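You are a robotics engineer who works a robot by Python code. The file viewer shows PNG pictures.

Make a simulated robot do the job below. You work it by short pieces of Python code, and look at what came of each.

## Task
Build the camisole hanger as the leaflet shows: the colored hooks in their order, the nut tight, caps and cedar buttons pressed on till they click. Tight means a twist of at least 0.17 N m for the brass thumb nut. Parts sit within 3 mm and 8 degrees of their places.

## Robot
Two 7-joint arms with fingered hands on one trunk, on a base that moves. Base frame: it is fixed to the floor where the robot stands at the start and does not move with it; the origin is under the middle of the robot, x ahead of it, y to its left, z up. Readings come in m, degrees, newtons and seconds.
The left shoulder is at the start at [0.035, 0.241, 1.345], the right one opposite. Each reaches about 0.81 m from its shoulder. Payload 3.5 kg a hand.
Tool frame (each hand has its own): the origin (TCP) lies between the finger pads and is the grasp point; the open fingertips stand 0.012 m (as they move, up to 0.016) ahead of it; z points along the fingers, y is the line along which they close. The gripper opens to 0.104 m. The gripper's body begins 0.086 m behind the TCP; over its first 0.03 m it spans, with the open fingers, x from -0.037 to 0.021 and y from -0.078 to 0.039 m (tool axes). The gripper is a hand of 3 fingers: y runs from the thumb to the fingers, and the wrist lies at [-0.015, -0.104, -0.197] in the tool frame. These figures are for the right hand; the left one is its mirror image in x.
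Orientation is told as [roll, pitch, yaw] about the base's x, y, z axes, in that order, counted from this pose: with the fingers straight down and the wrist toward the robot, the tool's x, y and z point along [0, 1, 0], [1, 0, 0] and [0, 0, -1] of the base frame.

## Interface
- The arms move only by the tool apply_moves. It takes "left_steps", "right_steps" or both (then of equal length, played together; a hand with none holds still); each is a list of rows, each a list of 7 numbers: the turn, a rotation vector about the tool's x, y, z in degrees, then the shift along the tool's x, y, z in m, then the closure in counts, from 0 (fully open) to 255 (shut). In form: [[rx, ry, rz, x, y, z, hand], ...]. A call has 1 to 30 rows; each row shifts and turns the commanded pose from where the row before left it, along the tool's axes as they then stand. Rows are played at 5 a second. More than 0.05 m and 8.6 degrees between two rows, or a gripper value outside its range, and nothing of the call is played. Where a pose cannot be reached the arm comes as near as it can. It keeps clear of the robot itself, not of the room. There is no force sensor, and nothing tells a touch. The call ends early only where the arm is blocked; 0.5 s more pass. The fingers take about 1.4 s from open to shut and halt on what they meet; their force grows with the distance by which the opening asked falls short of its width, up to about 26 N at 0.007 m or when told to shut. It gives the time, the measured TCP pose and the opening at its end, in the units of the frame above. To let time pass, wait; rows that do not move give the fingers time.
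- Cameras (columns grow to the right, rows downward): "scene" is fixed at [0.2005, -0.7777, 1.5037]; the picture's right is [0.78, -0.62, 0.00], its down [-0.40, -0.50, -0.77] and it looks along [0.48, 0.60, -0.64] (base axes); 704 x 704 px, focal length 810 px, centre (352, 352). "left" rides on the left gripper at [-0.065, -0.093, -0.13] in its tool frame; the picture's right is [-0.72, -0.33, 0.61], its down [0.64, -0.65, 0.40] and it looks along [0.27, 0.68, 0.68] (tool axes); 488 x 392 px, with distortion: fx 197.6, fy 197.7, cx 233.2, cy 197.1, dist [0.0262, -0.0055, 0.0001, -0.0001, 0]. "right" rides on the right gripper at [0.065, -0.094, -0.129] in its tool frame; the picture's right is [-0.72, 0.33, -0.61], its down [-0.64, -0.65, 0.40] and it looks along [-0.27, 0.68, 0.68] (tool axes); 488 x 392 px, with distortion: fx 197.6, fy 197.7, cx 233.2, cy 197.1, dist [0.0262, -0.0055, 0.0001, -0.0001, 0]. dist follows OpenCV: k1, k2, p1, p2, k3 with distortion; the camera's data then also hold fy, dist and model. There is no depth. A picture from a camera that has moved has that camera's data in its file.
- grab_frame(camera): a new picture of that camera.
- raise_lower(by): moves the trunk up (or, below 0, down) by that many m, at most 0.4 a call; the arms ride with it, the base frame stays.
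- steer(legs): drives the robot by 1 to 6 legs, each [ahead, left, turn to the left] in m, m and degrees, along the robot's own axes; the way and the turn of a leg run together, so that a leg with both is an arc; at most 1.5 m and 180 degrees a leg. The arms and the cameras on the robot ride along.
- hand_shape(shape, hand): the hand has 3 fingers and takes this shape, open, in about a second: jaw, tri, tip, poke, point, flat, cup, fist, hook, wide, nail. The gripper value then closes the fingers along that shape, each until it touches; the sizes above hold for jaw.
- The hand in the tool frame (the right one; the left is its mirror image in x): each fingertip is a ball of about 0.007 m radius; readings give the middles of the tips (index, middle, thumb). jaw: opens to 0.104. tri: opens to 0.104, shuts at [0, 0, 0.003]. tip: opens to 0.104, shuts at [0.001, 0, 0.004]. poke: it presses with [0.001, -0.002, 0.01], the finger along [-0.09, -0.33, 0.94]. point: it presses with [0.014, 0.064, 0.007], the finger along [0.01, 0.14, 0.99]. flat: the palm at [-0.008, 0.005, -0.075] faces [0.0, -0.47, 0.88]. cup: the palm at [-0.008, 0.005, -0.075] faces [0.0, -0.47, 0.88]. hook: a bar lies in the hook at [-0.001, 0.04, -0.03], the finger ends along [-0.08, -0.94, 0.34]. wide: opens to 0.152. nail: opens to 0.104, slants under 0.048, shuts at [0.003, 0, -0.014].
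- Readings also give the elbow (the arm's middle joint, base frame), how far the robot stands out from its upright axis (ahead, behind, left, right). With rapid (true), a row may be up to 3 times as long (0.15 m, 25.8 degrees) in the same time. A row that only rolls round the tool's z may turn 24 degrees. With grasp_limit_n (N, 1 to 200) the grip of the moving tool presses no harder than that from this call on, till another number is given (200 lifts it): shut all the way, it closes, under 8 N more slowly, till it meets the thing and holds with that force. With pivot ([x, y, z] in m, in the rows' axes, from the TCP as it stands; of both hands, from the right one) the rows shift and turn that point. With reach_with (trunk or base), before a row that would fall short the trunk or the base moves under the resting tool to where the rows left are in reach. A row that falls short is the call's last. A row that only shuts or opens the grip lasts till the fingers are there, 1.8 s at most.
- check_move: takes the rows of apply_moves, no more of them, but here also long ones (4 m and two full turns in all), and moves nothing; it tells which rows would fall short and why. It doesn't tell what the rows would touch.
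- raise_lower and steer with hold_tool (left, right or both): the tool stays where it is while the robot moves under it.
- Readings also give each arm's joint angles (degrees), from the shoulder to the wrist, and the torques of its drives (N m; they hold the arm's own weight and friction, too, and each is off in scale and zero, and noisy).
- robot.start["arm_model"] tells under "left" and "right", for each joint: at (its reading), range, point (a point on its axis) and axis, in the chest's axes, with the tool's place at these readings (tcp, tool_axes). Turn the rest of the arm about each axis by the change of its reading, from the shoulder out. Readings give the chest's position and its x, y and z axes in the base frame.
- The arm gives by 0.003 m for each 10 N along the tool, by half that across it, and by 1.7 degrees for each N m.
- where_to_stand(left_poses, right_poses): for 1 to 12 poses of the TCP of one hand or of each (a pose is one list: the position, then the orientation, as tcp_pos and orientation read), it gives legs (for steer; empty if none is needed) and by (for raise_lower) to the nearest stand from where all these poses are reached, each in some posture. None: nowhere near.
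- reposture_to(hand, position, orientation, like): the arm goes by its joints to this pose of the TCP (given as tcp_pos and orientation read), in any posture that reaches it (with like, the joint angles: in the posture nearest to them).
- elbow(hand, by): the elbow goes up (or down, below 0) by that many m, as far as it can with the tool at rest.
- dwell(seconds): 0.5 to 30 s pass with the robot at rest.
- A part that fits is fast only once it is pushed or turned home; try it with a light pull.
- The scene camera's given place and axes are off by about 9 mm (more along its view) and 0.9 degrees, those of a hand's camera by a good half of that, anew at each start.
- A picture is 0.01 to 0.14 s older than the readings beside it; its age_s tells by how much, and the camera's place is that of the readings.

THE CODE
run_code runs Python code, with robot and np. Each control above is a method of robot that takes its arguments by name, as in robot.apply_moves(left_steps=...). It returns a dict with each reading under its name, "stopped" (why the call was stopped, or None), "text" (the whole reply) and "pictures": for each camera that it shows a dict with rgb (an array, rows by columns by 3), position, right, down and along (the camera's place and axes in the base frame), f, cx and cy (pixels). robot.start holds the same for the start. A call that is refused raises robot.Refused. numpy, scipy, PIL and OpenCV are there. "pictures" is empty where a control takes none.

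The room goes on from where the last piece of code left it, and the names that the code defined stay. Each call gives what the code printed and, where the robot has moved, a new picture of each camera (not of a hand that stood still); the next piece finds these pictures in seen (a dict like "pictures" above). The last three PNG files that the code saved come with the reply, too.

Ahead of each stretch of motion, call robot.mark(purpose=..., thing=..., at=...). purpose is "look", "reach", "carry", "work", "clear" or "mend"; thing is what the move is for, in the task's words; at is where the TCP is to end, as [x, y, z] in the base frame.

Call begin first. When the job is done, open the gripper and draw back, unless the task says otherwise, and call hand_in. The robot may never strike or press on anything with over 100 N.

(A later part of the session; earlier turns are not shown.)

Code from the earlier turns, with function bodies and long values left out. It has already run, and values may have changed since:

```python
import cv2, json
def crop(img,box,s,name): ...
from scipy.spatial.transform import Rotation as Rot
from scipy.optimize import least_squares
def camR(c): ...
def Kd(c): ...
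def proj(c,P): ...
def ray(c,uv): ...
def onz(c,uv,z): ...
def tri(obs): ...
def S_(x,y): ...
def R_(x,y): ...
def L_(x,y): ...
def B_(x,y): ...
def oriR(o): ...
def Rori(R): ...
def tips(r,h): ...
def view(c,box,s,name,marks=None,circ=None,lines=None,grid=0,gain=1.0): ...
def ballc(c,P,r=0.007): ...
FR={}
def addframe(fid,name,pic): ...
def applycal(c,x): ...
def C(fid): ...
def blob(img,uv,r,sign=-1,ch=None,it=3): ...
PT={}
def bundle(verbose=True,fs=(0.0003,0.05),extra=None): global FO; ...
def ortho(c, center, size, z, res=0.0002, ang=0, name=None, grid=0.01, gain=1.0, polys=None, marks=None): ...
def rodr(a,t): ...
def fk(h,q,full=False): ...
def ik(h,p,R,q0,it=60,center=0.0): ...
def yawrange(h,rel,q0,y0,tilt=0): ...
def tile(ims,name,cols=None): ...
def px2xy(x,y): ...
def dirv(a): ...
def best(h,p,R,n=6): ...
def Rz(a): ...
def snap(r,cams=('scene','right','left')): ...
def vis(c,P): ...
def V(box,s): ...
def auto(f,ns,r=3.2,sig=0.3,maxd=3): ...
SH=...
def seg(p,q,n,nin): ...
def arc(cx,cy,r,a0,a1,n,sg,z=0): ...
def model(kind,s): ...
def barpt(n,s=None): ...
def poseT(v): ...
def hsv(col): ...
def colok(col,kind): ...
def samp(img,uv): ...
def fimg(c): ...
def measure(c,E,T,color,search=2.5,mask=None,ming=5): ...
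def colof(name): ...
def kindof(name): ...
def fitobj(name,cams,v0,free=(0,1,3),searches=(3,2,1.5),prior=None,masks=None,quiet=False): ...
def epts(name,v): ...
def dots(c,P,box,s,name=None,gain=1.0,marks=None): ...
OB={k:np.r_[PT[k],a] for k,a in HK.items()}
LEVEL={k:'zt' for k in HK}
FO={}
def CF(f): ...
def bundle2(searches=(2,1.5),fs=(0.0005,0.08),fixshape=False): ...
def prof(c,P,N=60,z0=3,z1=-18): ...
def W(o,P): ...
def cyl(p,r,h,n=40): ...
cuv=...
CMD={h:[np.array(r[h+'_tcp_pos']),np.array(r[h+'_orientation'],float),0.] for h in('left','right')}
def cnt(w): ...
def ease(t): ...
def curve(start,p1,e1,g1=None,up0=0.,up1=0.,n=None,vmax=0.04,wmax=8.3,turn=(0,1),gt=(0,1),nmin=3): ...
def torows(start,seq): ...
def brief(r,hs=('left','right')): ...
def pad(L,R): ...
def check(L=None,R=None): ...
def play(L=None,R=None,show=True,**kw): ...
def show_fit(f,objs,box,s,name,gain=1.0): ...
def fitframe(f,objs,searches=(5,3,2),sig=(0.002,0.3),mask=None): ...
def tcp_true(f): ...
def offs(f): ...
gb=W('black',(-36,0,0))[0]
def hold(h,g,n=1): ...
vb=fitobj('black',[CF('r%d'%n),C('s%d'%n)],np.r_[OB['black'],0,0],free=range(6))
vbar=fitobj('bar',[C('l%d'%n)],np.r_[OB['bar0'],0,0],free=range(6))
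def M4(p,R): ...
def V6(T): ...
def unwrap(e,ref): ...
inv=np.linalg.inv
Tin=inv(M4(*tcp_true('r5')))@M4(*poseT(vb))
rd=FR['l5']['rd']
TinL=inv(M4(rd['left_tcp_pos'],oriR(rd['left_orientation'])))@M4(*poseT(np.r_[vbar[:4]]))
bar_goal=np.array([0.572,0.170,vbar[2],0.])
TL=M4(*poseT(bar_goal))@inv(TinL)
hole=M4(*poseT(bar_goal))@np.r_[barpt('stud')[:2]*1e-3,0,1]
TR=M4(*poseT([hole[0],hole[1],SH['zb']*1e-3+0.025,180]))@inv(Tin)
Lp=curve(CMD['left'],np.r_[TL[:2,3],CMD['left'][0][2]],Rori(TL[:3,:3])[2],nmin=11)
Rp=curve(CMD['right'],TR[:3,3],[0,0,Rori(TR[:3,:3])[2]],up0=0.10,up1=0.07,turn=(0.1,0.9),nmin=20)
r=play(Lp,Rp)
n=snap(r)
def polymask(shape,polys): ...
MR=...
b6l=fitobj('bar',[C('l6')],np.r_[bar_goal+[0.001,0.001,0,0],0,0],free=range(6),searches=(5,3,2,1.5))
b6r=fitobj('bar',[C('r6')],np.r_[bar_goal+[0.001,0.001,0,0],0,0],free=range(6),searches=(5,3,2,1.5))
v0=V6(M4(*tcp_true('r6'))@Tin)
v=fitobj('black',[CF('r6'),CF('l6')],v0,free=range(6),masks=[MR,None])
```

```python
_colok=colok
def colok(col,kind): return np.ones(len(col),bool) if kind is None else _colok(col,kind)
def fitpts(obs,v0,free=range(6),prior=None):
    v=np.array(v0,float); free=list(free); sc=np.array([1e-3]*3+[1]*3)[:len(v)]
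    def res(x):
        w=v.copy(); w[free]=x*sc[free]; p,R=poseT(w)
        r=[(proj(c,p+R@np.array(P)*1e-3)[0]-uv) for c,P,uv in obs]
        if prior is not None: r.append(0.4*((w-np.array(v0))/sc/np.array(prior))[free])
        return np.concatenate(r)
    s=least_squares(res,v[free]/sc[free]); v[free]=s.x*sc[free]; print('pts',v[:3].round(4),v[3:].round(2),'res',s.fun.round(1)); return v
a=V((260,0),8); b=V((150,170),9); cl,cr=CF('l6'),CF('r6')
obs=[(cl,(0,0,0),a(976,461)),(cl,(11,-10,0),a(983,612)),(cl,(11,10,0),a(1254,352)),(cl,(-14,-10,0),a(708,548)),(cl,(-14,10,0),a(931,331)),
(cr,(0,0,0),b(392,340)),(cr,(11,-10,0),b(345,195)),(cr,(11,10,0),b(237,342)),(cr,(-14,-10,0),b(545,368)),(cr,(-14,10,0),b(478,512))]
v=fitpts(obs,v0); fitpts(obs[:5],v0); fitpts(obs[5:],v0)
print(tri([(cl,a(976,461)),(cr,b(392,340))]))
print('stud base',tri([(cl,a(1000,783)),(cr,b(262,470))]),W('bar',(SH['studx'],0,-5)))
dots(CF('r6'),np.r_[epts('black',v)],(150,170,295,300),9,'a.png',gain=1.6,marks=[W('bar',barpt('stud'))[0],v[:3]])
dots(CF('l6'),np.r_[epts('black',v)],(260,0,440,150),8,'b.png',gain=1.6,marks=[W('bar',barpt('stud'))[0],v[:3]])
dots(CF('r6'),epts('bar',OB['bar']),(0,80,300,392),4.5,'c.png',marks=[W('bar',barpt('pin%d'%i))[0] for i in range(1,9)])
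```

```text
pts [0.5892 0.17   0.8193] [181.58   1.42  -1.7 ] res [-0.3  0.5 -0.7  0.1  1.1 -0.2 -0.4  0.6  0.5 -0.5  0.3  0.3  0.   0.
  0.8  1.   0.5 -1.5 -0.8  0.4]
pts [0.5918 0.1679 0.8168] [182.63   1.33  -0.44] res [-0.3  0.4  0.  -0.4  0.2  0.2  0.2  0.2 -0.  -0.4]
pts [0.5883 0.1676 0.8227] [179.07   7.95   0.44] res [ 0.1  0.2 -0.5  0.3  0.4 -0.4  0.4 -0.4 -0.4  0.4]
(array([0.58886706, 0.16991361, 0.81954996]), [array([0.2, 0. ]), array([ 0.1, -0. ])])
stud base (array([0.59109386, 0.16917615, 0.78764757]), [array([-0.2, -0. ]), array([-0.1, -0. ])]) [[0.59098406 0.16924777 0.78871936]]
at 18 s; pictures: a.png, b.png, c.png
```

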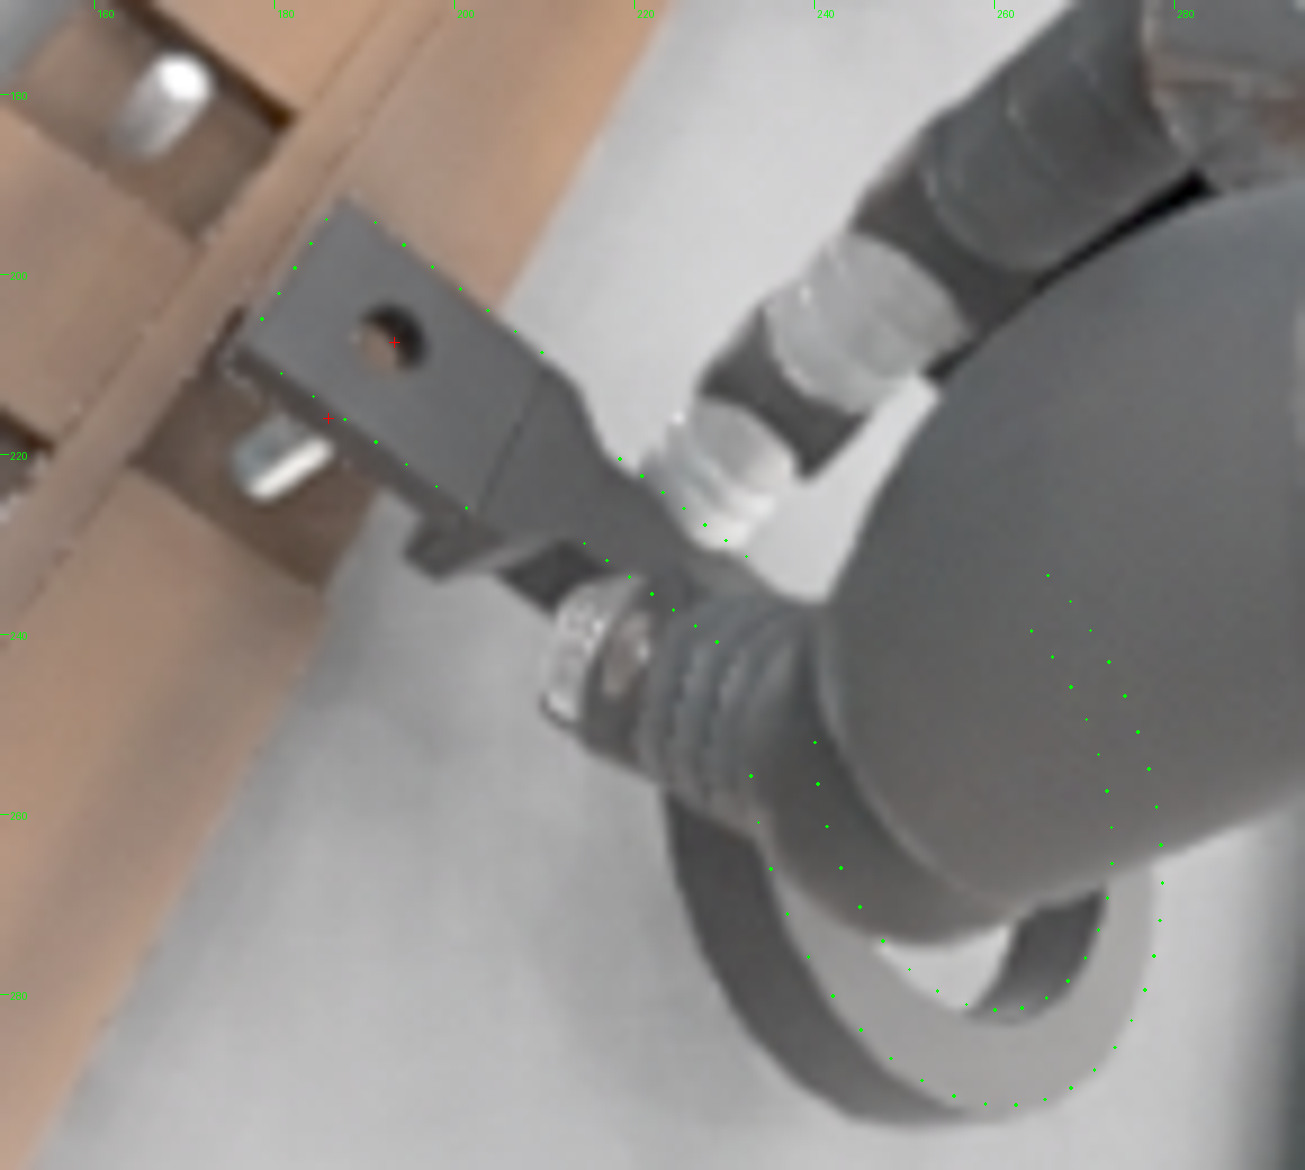

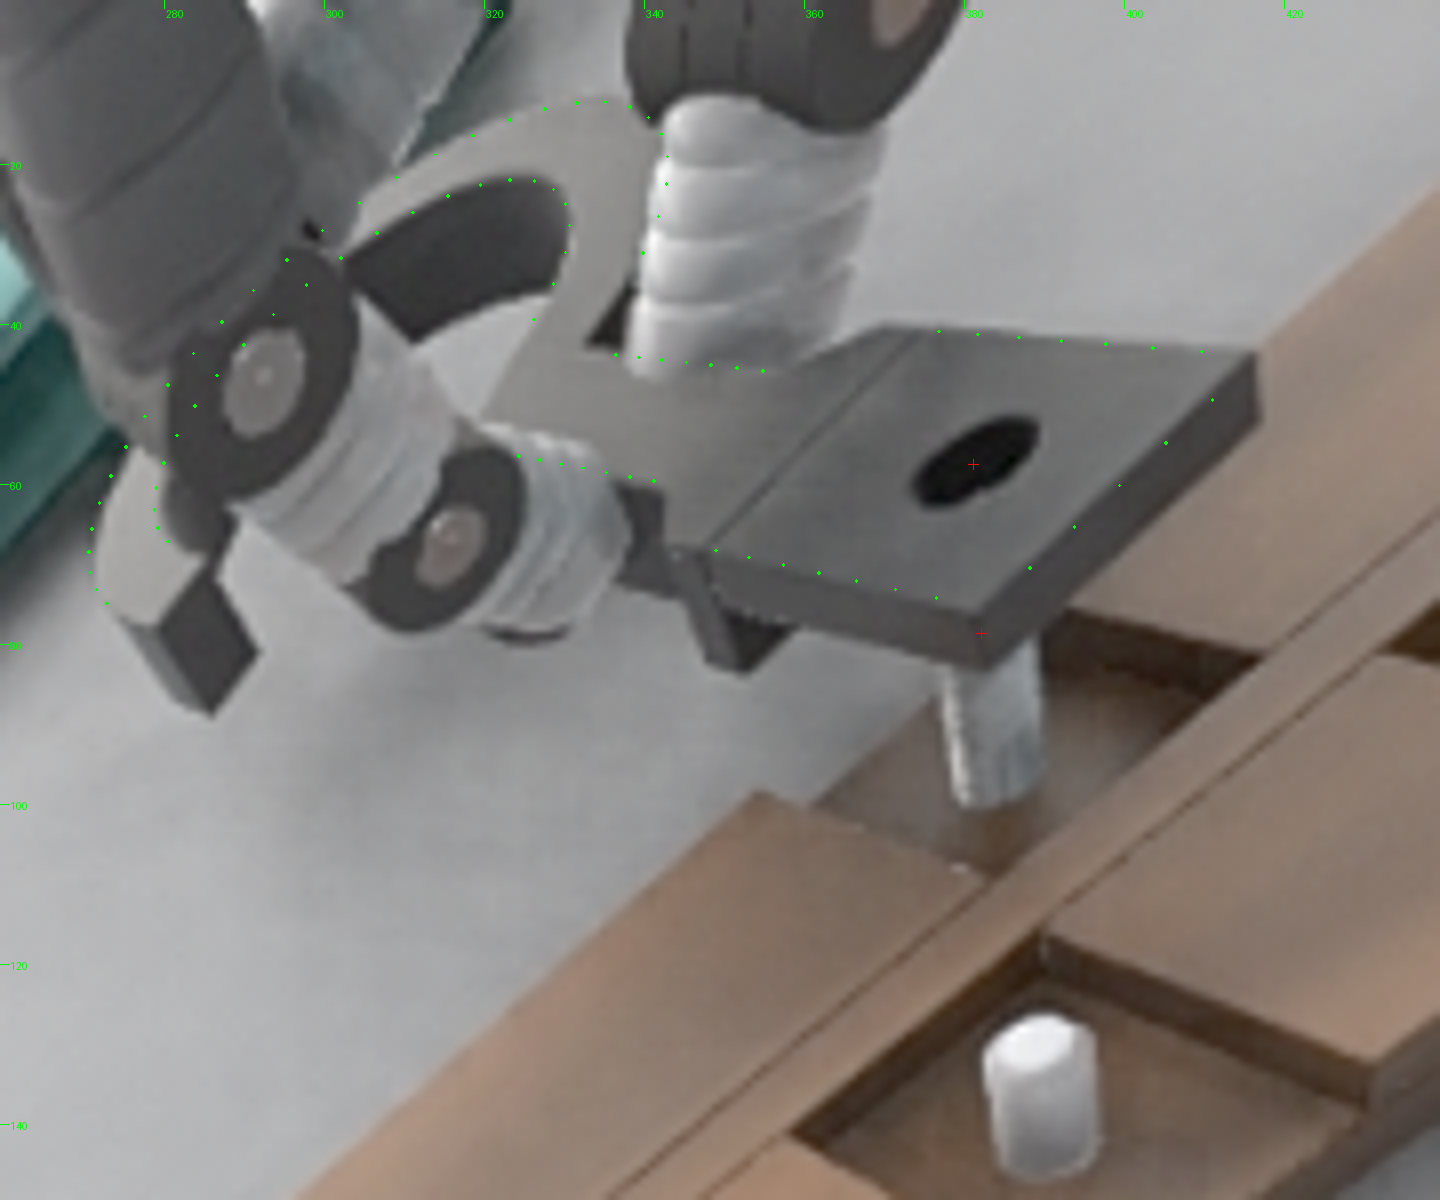

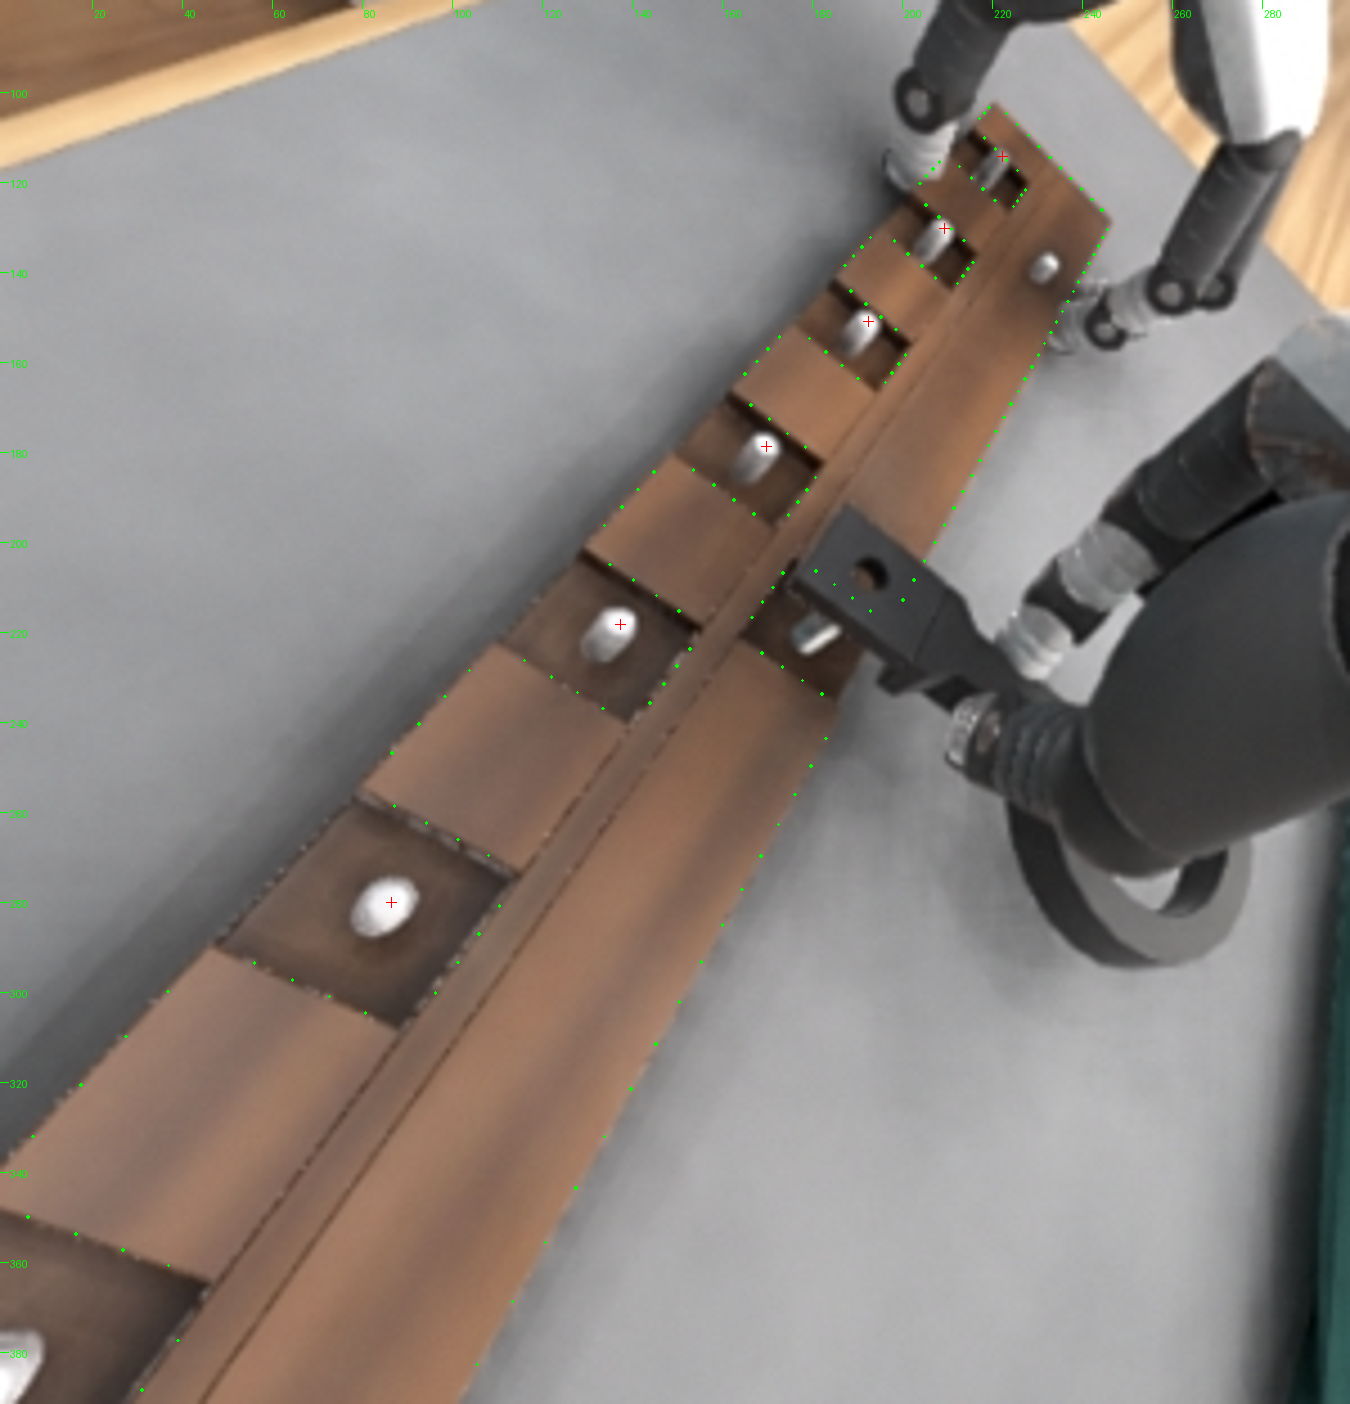

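```python
def cmdT(h): return M4(CMD[h][0],oriR(CMD[h][1]))
def tocmd(h,T): return T[:3,3].copy(),unwrap(Rori(T[:3,:3]),CMD[h][1][2])
def line(start,p1,e1,n,g1=None):
    p0,e0,g0=start; g1=g0 if g1 is None else g1
    return [[p0+(np.array(p1)-p0)*t,e0+(np.array(e1)-e0)*t,g0+(g1-g0)*t] for t in (np.arange(n)+1)/n]
def lower_seq(vnow,vgoal,dz1,n1=3,n2=5,h='right'):
    T=M4(*poseT(vgoal))@inv(M4(*poseT(vnow)))@cmdT(h); p,e=tocmd(h,T)
    s=line(CMD[h],p+[0,0,dz1],e,n1); s+=line(s[-1],p,e,n2); return s
st=W('bar',barpt('stud'))[0]
s=lower_seq([0.5889,0.1699,0.8195,180.7,1.8,-1.4],[st[0],st[1],SH['zb']*1e-3+0.0003,180+OB['bar'][3],0,0],0.0175)
print(s[-1])
robot.mark(purpose='carry',thing='black hanging hook',at=s[-1][0].round(4).tolist())
r=play(None,s); n=snap(r); print(n)
view(C('r%d'%n),(150,170,295,300),9,'a.png',gain=1.4); view(C('l%d'%n),(280,20,460,170),8,'b.png',gain=1.4)
```

```text
[array([0.62624473, 0.16776983, 0.79237795]), array([-1.31915605, -1.8600521 , 88.35140187]), np.float64(255.0)]
t 19.9 stopped None chest [0.199, 0.0683, 1.2206]
right [0.6263, 0.1687, 0.7919] [-1.2, -1.8, 88.0] w 0.0133 err mm [ 0.1  0.9 -0.5] [-0.1  0.1 -0.3] 
  q [25.7, 23.7, -31.5, 96.8, 48.1, -65.7, -30.7] elbow [0.4815, -0.1742, 0.9567] 
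  tips [[0.0017, 0.0104, 0.0018], [-0.0087, -0.002, -0.0574], [0.0001, -0.0088, 0.0012]] 
  tq [8.91, 0.93, 3.31, 4.67, 0.3, 0.61, 0.12]
7
at 20 s; pictures: scene, right, a.png, b.png
```

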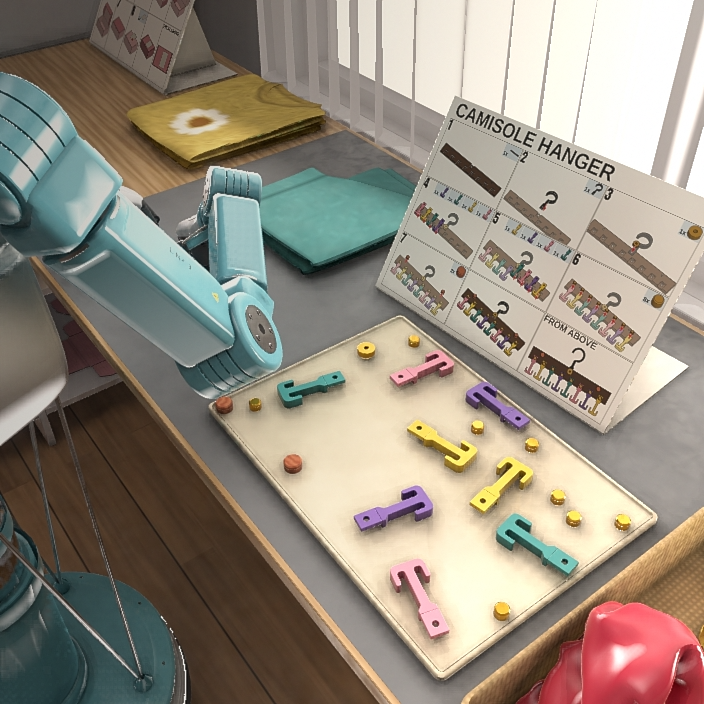

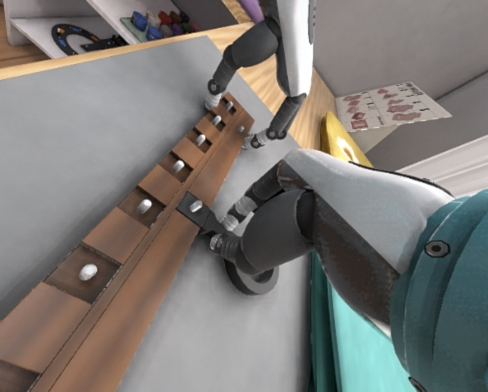

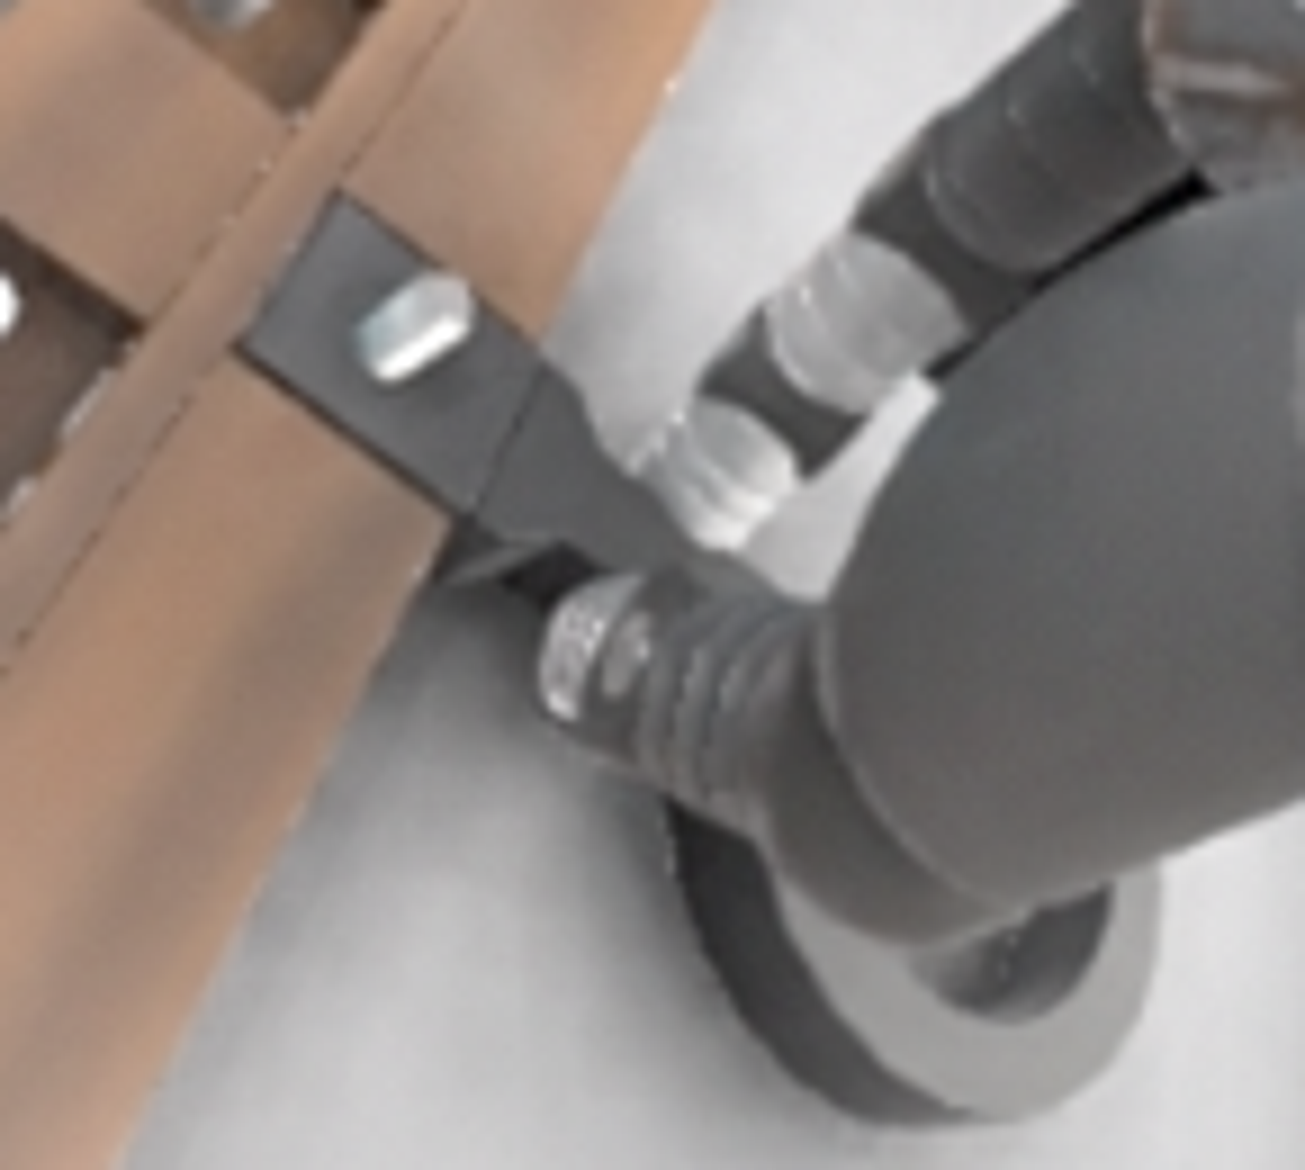

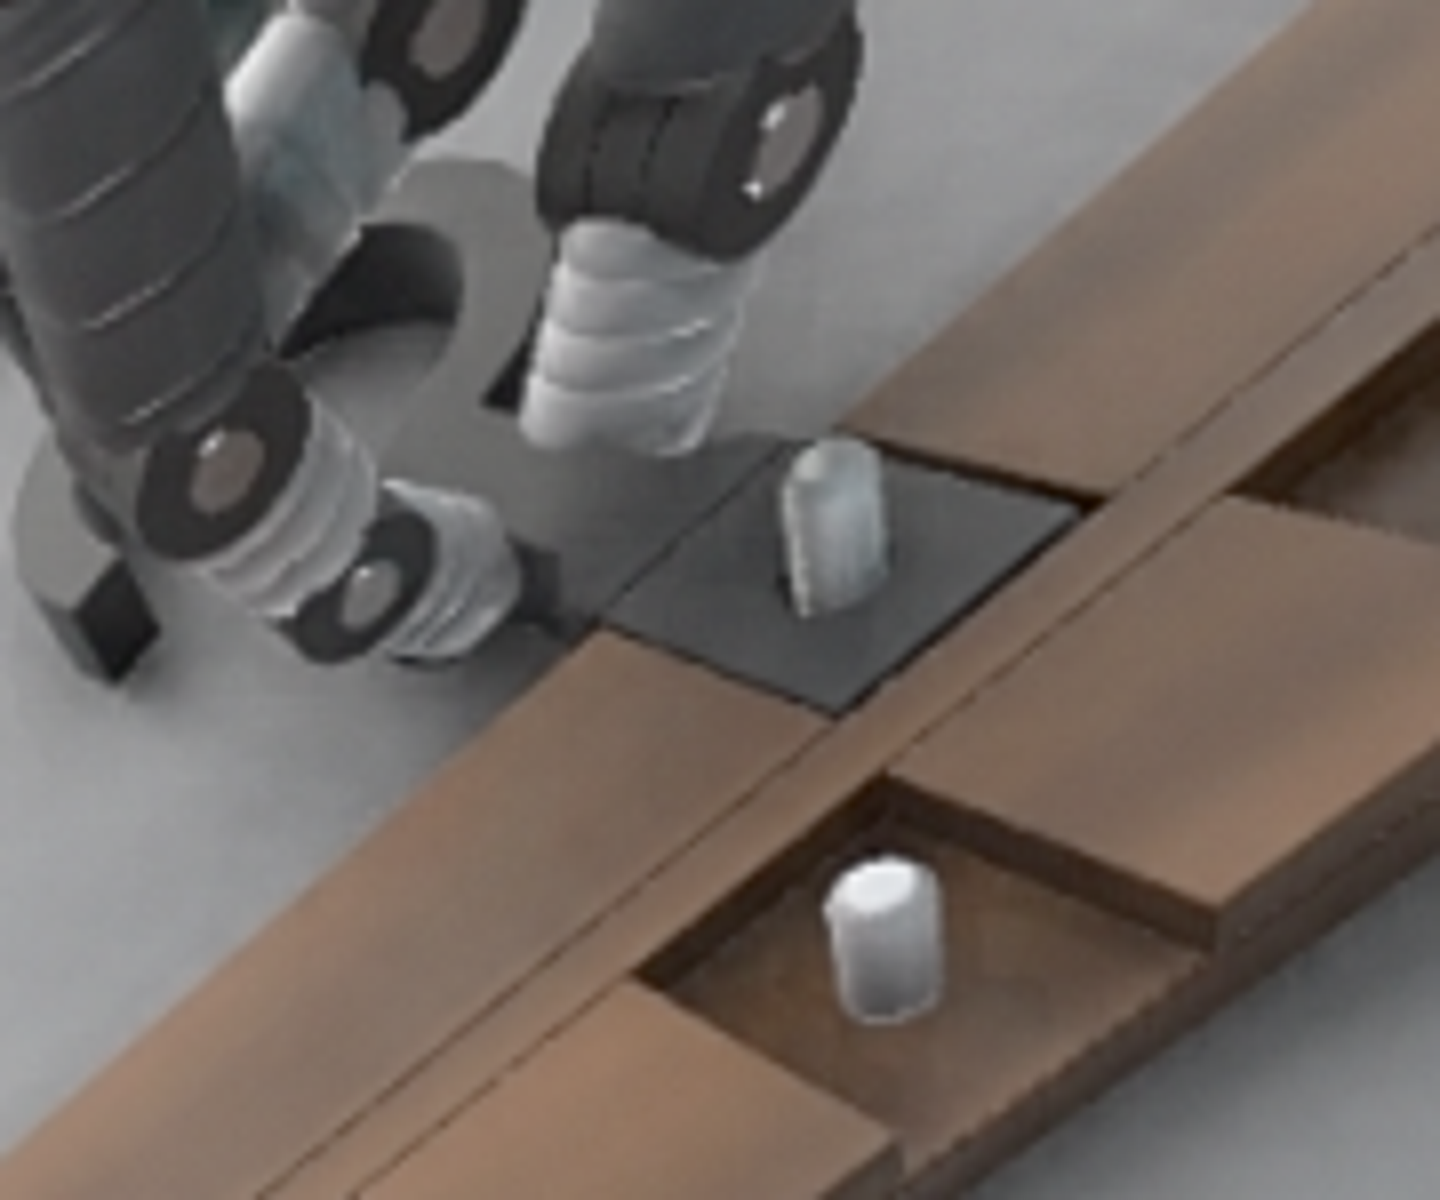

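```python
robot.mark(purpose='clear',thing='black hanging hook',at=[0.66,0.08,0.87])
s=hold('right',175)
s+=curve(s[-1],[0.665,0.06,0.875],100,up0=0.06,nmin=7,turn=(0.3,1))
r=play(None,s)
pn=PT['nut']
robot.mark(purpose='reach',thing='brass thumb nut',at=[float(pn[0]),float(pn[1]),0.83])
r=robot.hand_shape(shape='tri',hand='right'); CMD['right'][2]=0; print(r['right_fingertips'],r['right_grip_width'])
s=curve(CMD['right'],[pn[0],pn[1]-0.001,0.828],120,cnt(0.040),up1=0.05,nmin=8,gt=(0,0.7))
check(None,s)
r=play(None,s); n=snap(r); print(n)
```

```text
t 23.0 stopped None chest [0.199, 0.0683, 1.2206]
right [0.6658, 0.0612, 0.8748] [0.0, -0.2, 99.5] w 0.0319 err mm [ 0.8  1.2 -0.2] [ 0.2  0.  -0.5] 
  q [29.3, 40.6, -21.8, 102.9, 73.0, -80.0, -44.0] elbow [0.5233, -0.2466, 1.0152] 
  tips [[-0.0004, 0.0232, 0.0041], [-0.0092, -0.0039, -0.0483], [-0.0004, -0.0251, 0.0022]] 
  tq [9.95, 4.48, 4.48, 3.36, 0.33, 0.38, 0.16]
[[0.0077, 0.0578, 0.0032], [-0.0095, 0.0517, 0.0033], [-0.0001, -0.0578, 0.0026]] 0.0947
check 9 rows: every row is in reach
right fingertips at the last pose, as now bent (base frame): [[0.678, -0.075, 0.825], [0.696, -0.072, 0.824], [0.743, -0.173, 0.826]]
t 26.3 stopped None chest [0.1998, 0.0689, 1.2218]
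right [0.7126, -0.1205, 0.8285] [-0.1, -0.1, 119.8] w 0.0383 err mm [-1.7  2.1  0.5] [ 0.1 -0.  -0.2] 
  q [25.2, 52.2, -13.9, 75.6, 90.5, -92.0, -94.7] elbow [0.5164, -0.301, 1.049] 
  tips [[0.0072, 0.0255, 0.0041], [-0.0088, 0.0258, 0.0033], [0.0002, -0.0264, 0.0033]] 
  tq [8.26, 8.07, 4.71, 3.24, 0.47, 0.01, 0.15]
8
at 26 s; pictures: scene, right
```

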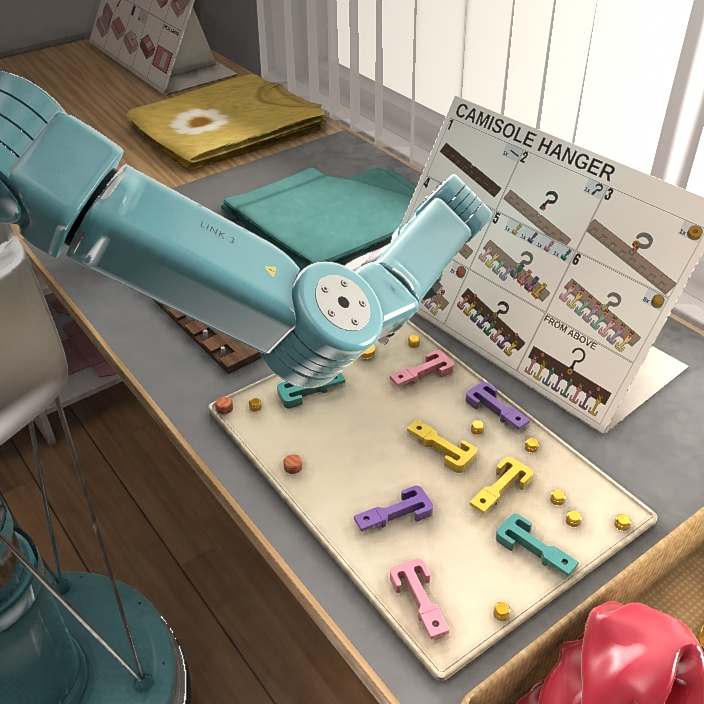

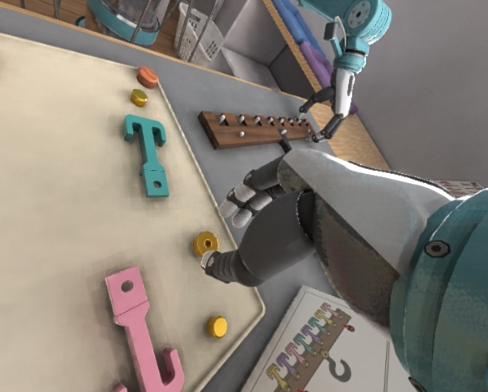

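```python
fitframe('r8',['tealA','pinkA','bar']); print(tcp_true('r8')[0], offs('r8'))
for f,o,P in [('r3','pinkB',[(SH['a3'],y,0) for y in range(-8,8,2)]),('r3','purB',[(x,SH['w3'],0) for x in range(-68,-55,2)]),('r4','purB',[(x,SH['w3'],0) for x in range(-68,-55,2)]),('r4','pinkB',[(SH['a3'],y,0) for y in range(-8,8,2)]),('r8','tealA',[(SH['a1'],y,0) for y in range(-8,8,2)]),('r8','tealA',[(SH['a2'],y,0) for y in (15.5,16,16.5,17)])]:
    print(f,o,prof(CF(f),W(o,P)))
c=CF('r8'); q=blob(c['rgb'],proj(c,PT['nut'])[0],5.5); print(q,proj(c,PT['nut']),onz(c,q,PT['nut'][2]),PT['nut'])
view(c,(180,215,240,275),16,'a.png',lines=[proj(c,L) for L in cyl(PT['nut'],0.0125,0.011)],gain=1.2)
pc=onz(C('s0'),cuv['c2'],0.7986)[0]
view(c,(190,300,250,360),16,'b.png',lines=[proj(c,L) for L in cyl(pc,0.008,0.010)],gain=1.2)
```

```text
r8 frame corr cam [-2.95 -1.82  1.8  -0.51  0.48 -0.34] world mm [-3.15 -0.13 -2.3 ] n 291 mad 0.24
[ 0.7116536  -0.12010676  0.8267244 ] (array([-0.0026365 ,  0.00253182, -0.0012756 ]), array([-0.81429251,  0.04443844, -0.47093892]))
r3 pinkB [(np.float64(-0.4), np.float64(5.9)), (np.float64(-13.1), np.float64(1.5))]
r3 purB [(np.float64(2.6), np.float64(1.6)), (np.float64(-0.5), np.float64(2.0)), (np.float64(-10.9), np.float64(2.5))]
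r4 purB [(np.float64(0.2), np.float64(4.0)), (np.float64(-8.3), np.float64(3.5))]
r4 pinkB [(np.float64(-0.2), np.float64(7.9)), (np.float64(-10.6), np.float64(1.7)), (np.float64(-12.7), np.float64(4.1)), (np.float64(-15.0), np.float64(2.2)), (np.float64(-17.8), np.float64(2.0))]
r8 tealA [(np.float64(-0.9), np.float64(3.4)), (np.float64(-5.6), np.float64(2.4)), (np.float64(-17.3), np.float64(1.4))]
r8 tealA [(np.float64(-1.2), np.float64(6.8)), (np.float64(-13.8), np.float64(8.1))]
[207.71550538 243.31834183] [[207.40946092 242.71007757]] [[ 0.71494472 -0.12162319  0.80068938]] [ 0.7142901  -0.12163858  0.80068938]
at 26 s; pictures: a.png, b.png
```

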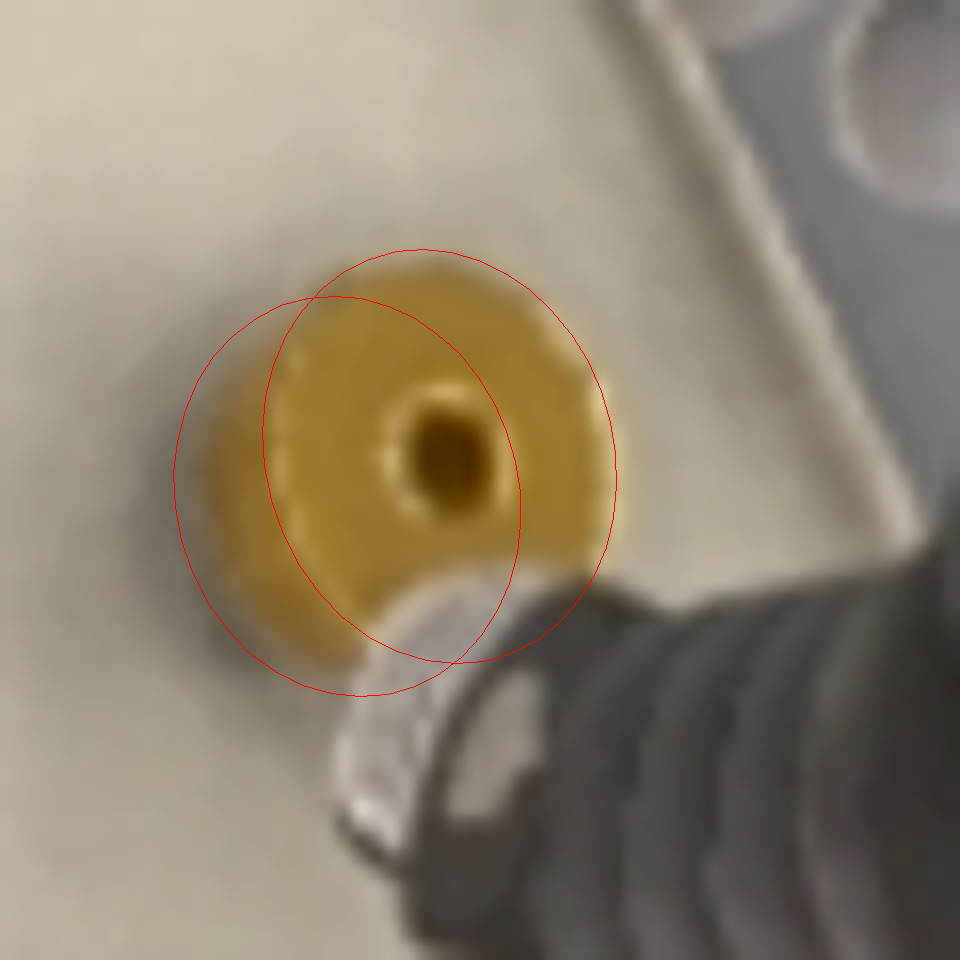

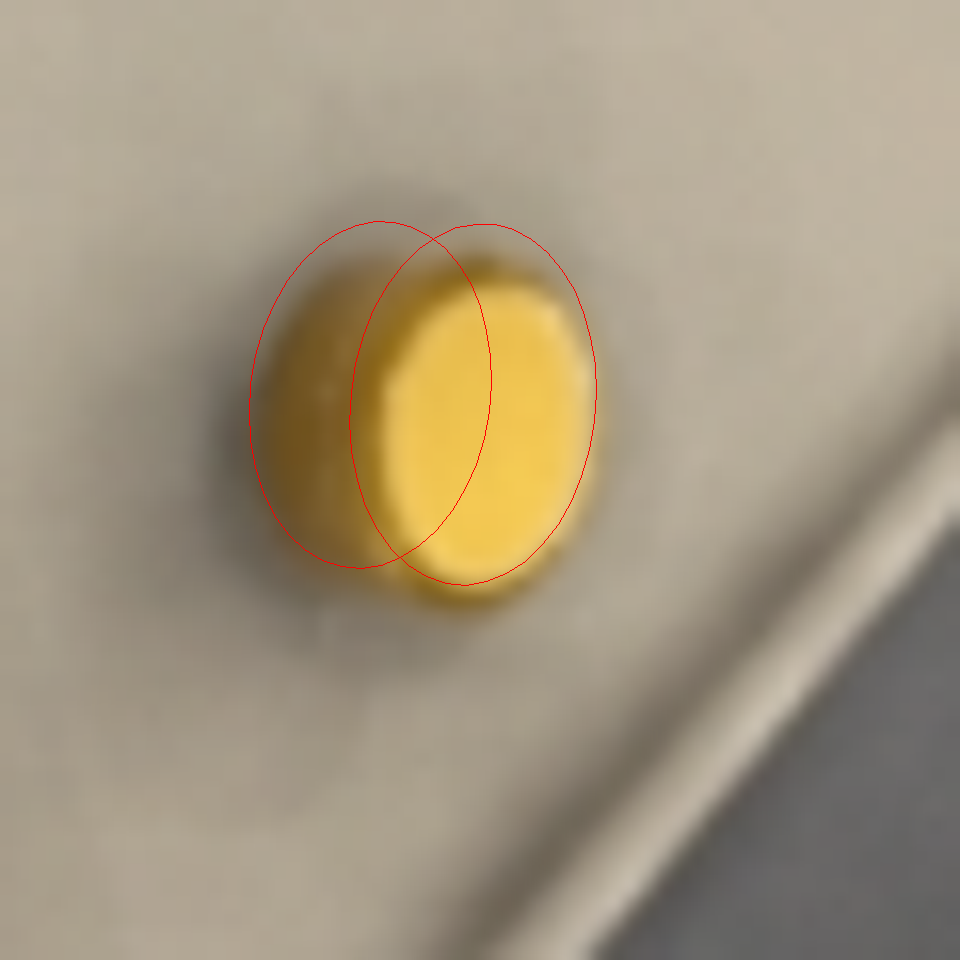

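```python
FO.pop('r8'); fitframe('r8',['tealA','pinkA'],sig=(0.001,0.15)); print(tcp_true('r8')[0], offs('r8'))
for f in('l6','l7','l8'): print(FR[f]['rd']['left_tcp_pos'],FR[f]['rd']['left_orientation'],FR[f]['rd']['left_grip_width']); fitobj('bar',[C(f)],b6l,free=range(6),searches=(5,3,2,1.5))
fitobj('bar',[C('s8')],OB['bar'],searches=(3,2,1.5))
dots(CF('r8'),np.r_[epts('bar',OB['bar']),epts('tealA',OB['tealA']),epts('pinkA',OB['pinkA'])],(90,60,350,392),4.5,'a.png')
view(C('l8'),(170,20,488,330),4.5,'b.png')
```

```text
r8 frame corr cam [-1.42 -0.37  1.63 -0.08  0.05 -0.01] world mm [-1.15  0.37 -1.83] n 112 mad 0.18
[ 0.71173062 -0.12011427  0.82669372] (array([-0.00255948,  0.00252431, -0.00130628]), array([-0.16465348, -0.07174105, -0.25615767]))
[0.574, 0.3148, 0.7946] [-0.2, -0.1, -0.1] 0.045
bar fit [0.5758 0.17   0.7932] [ 0.88  0.09 -0.16] n [89] mad px 0.06 sd [0.09 0.05 0.1  0.07 0.09 0.12]
[0.5739, 0.3146, 0.7947] [-0.2, -0.1, -0.1] 0.0449
bar fit [0.5753 0.1699 0.7934] [ 0.66  0.02 -0.16] n [91] mad px 0.05 sd [0.08 0.05 0.1  0.07 0.09 0.12]
[0.5739, 0.3147, 0.7946] [-0.2, 0.0, -0.2] 0.0455
bar fit [0.5751 0.1706 0.7933] [ 0.63  0.04 -0.11] n [105] mad px 0.07 sd [0.07 0.04 0.08 0.06 0.08 0.11]
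bar fit [0.5738 0.1703 0.7937] [0.61] n [51] mad px 0.07 sd [0.3  0.15 0.12]
at 26 s; pictures: a.png, b.png
```

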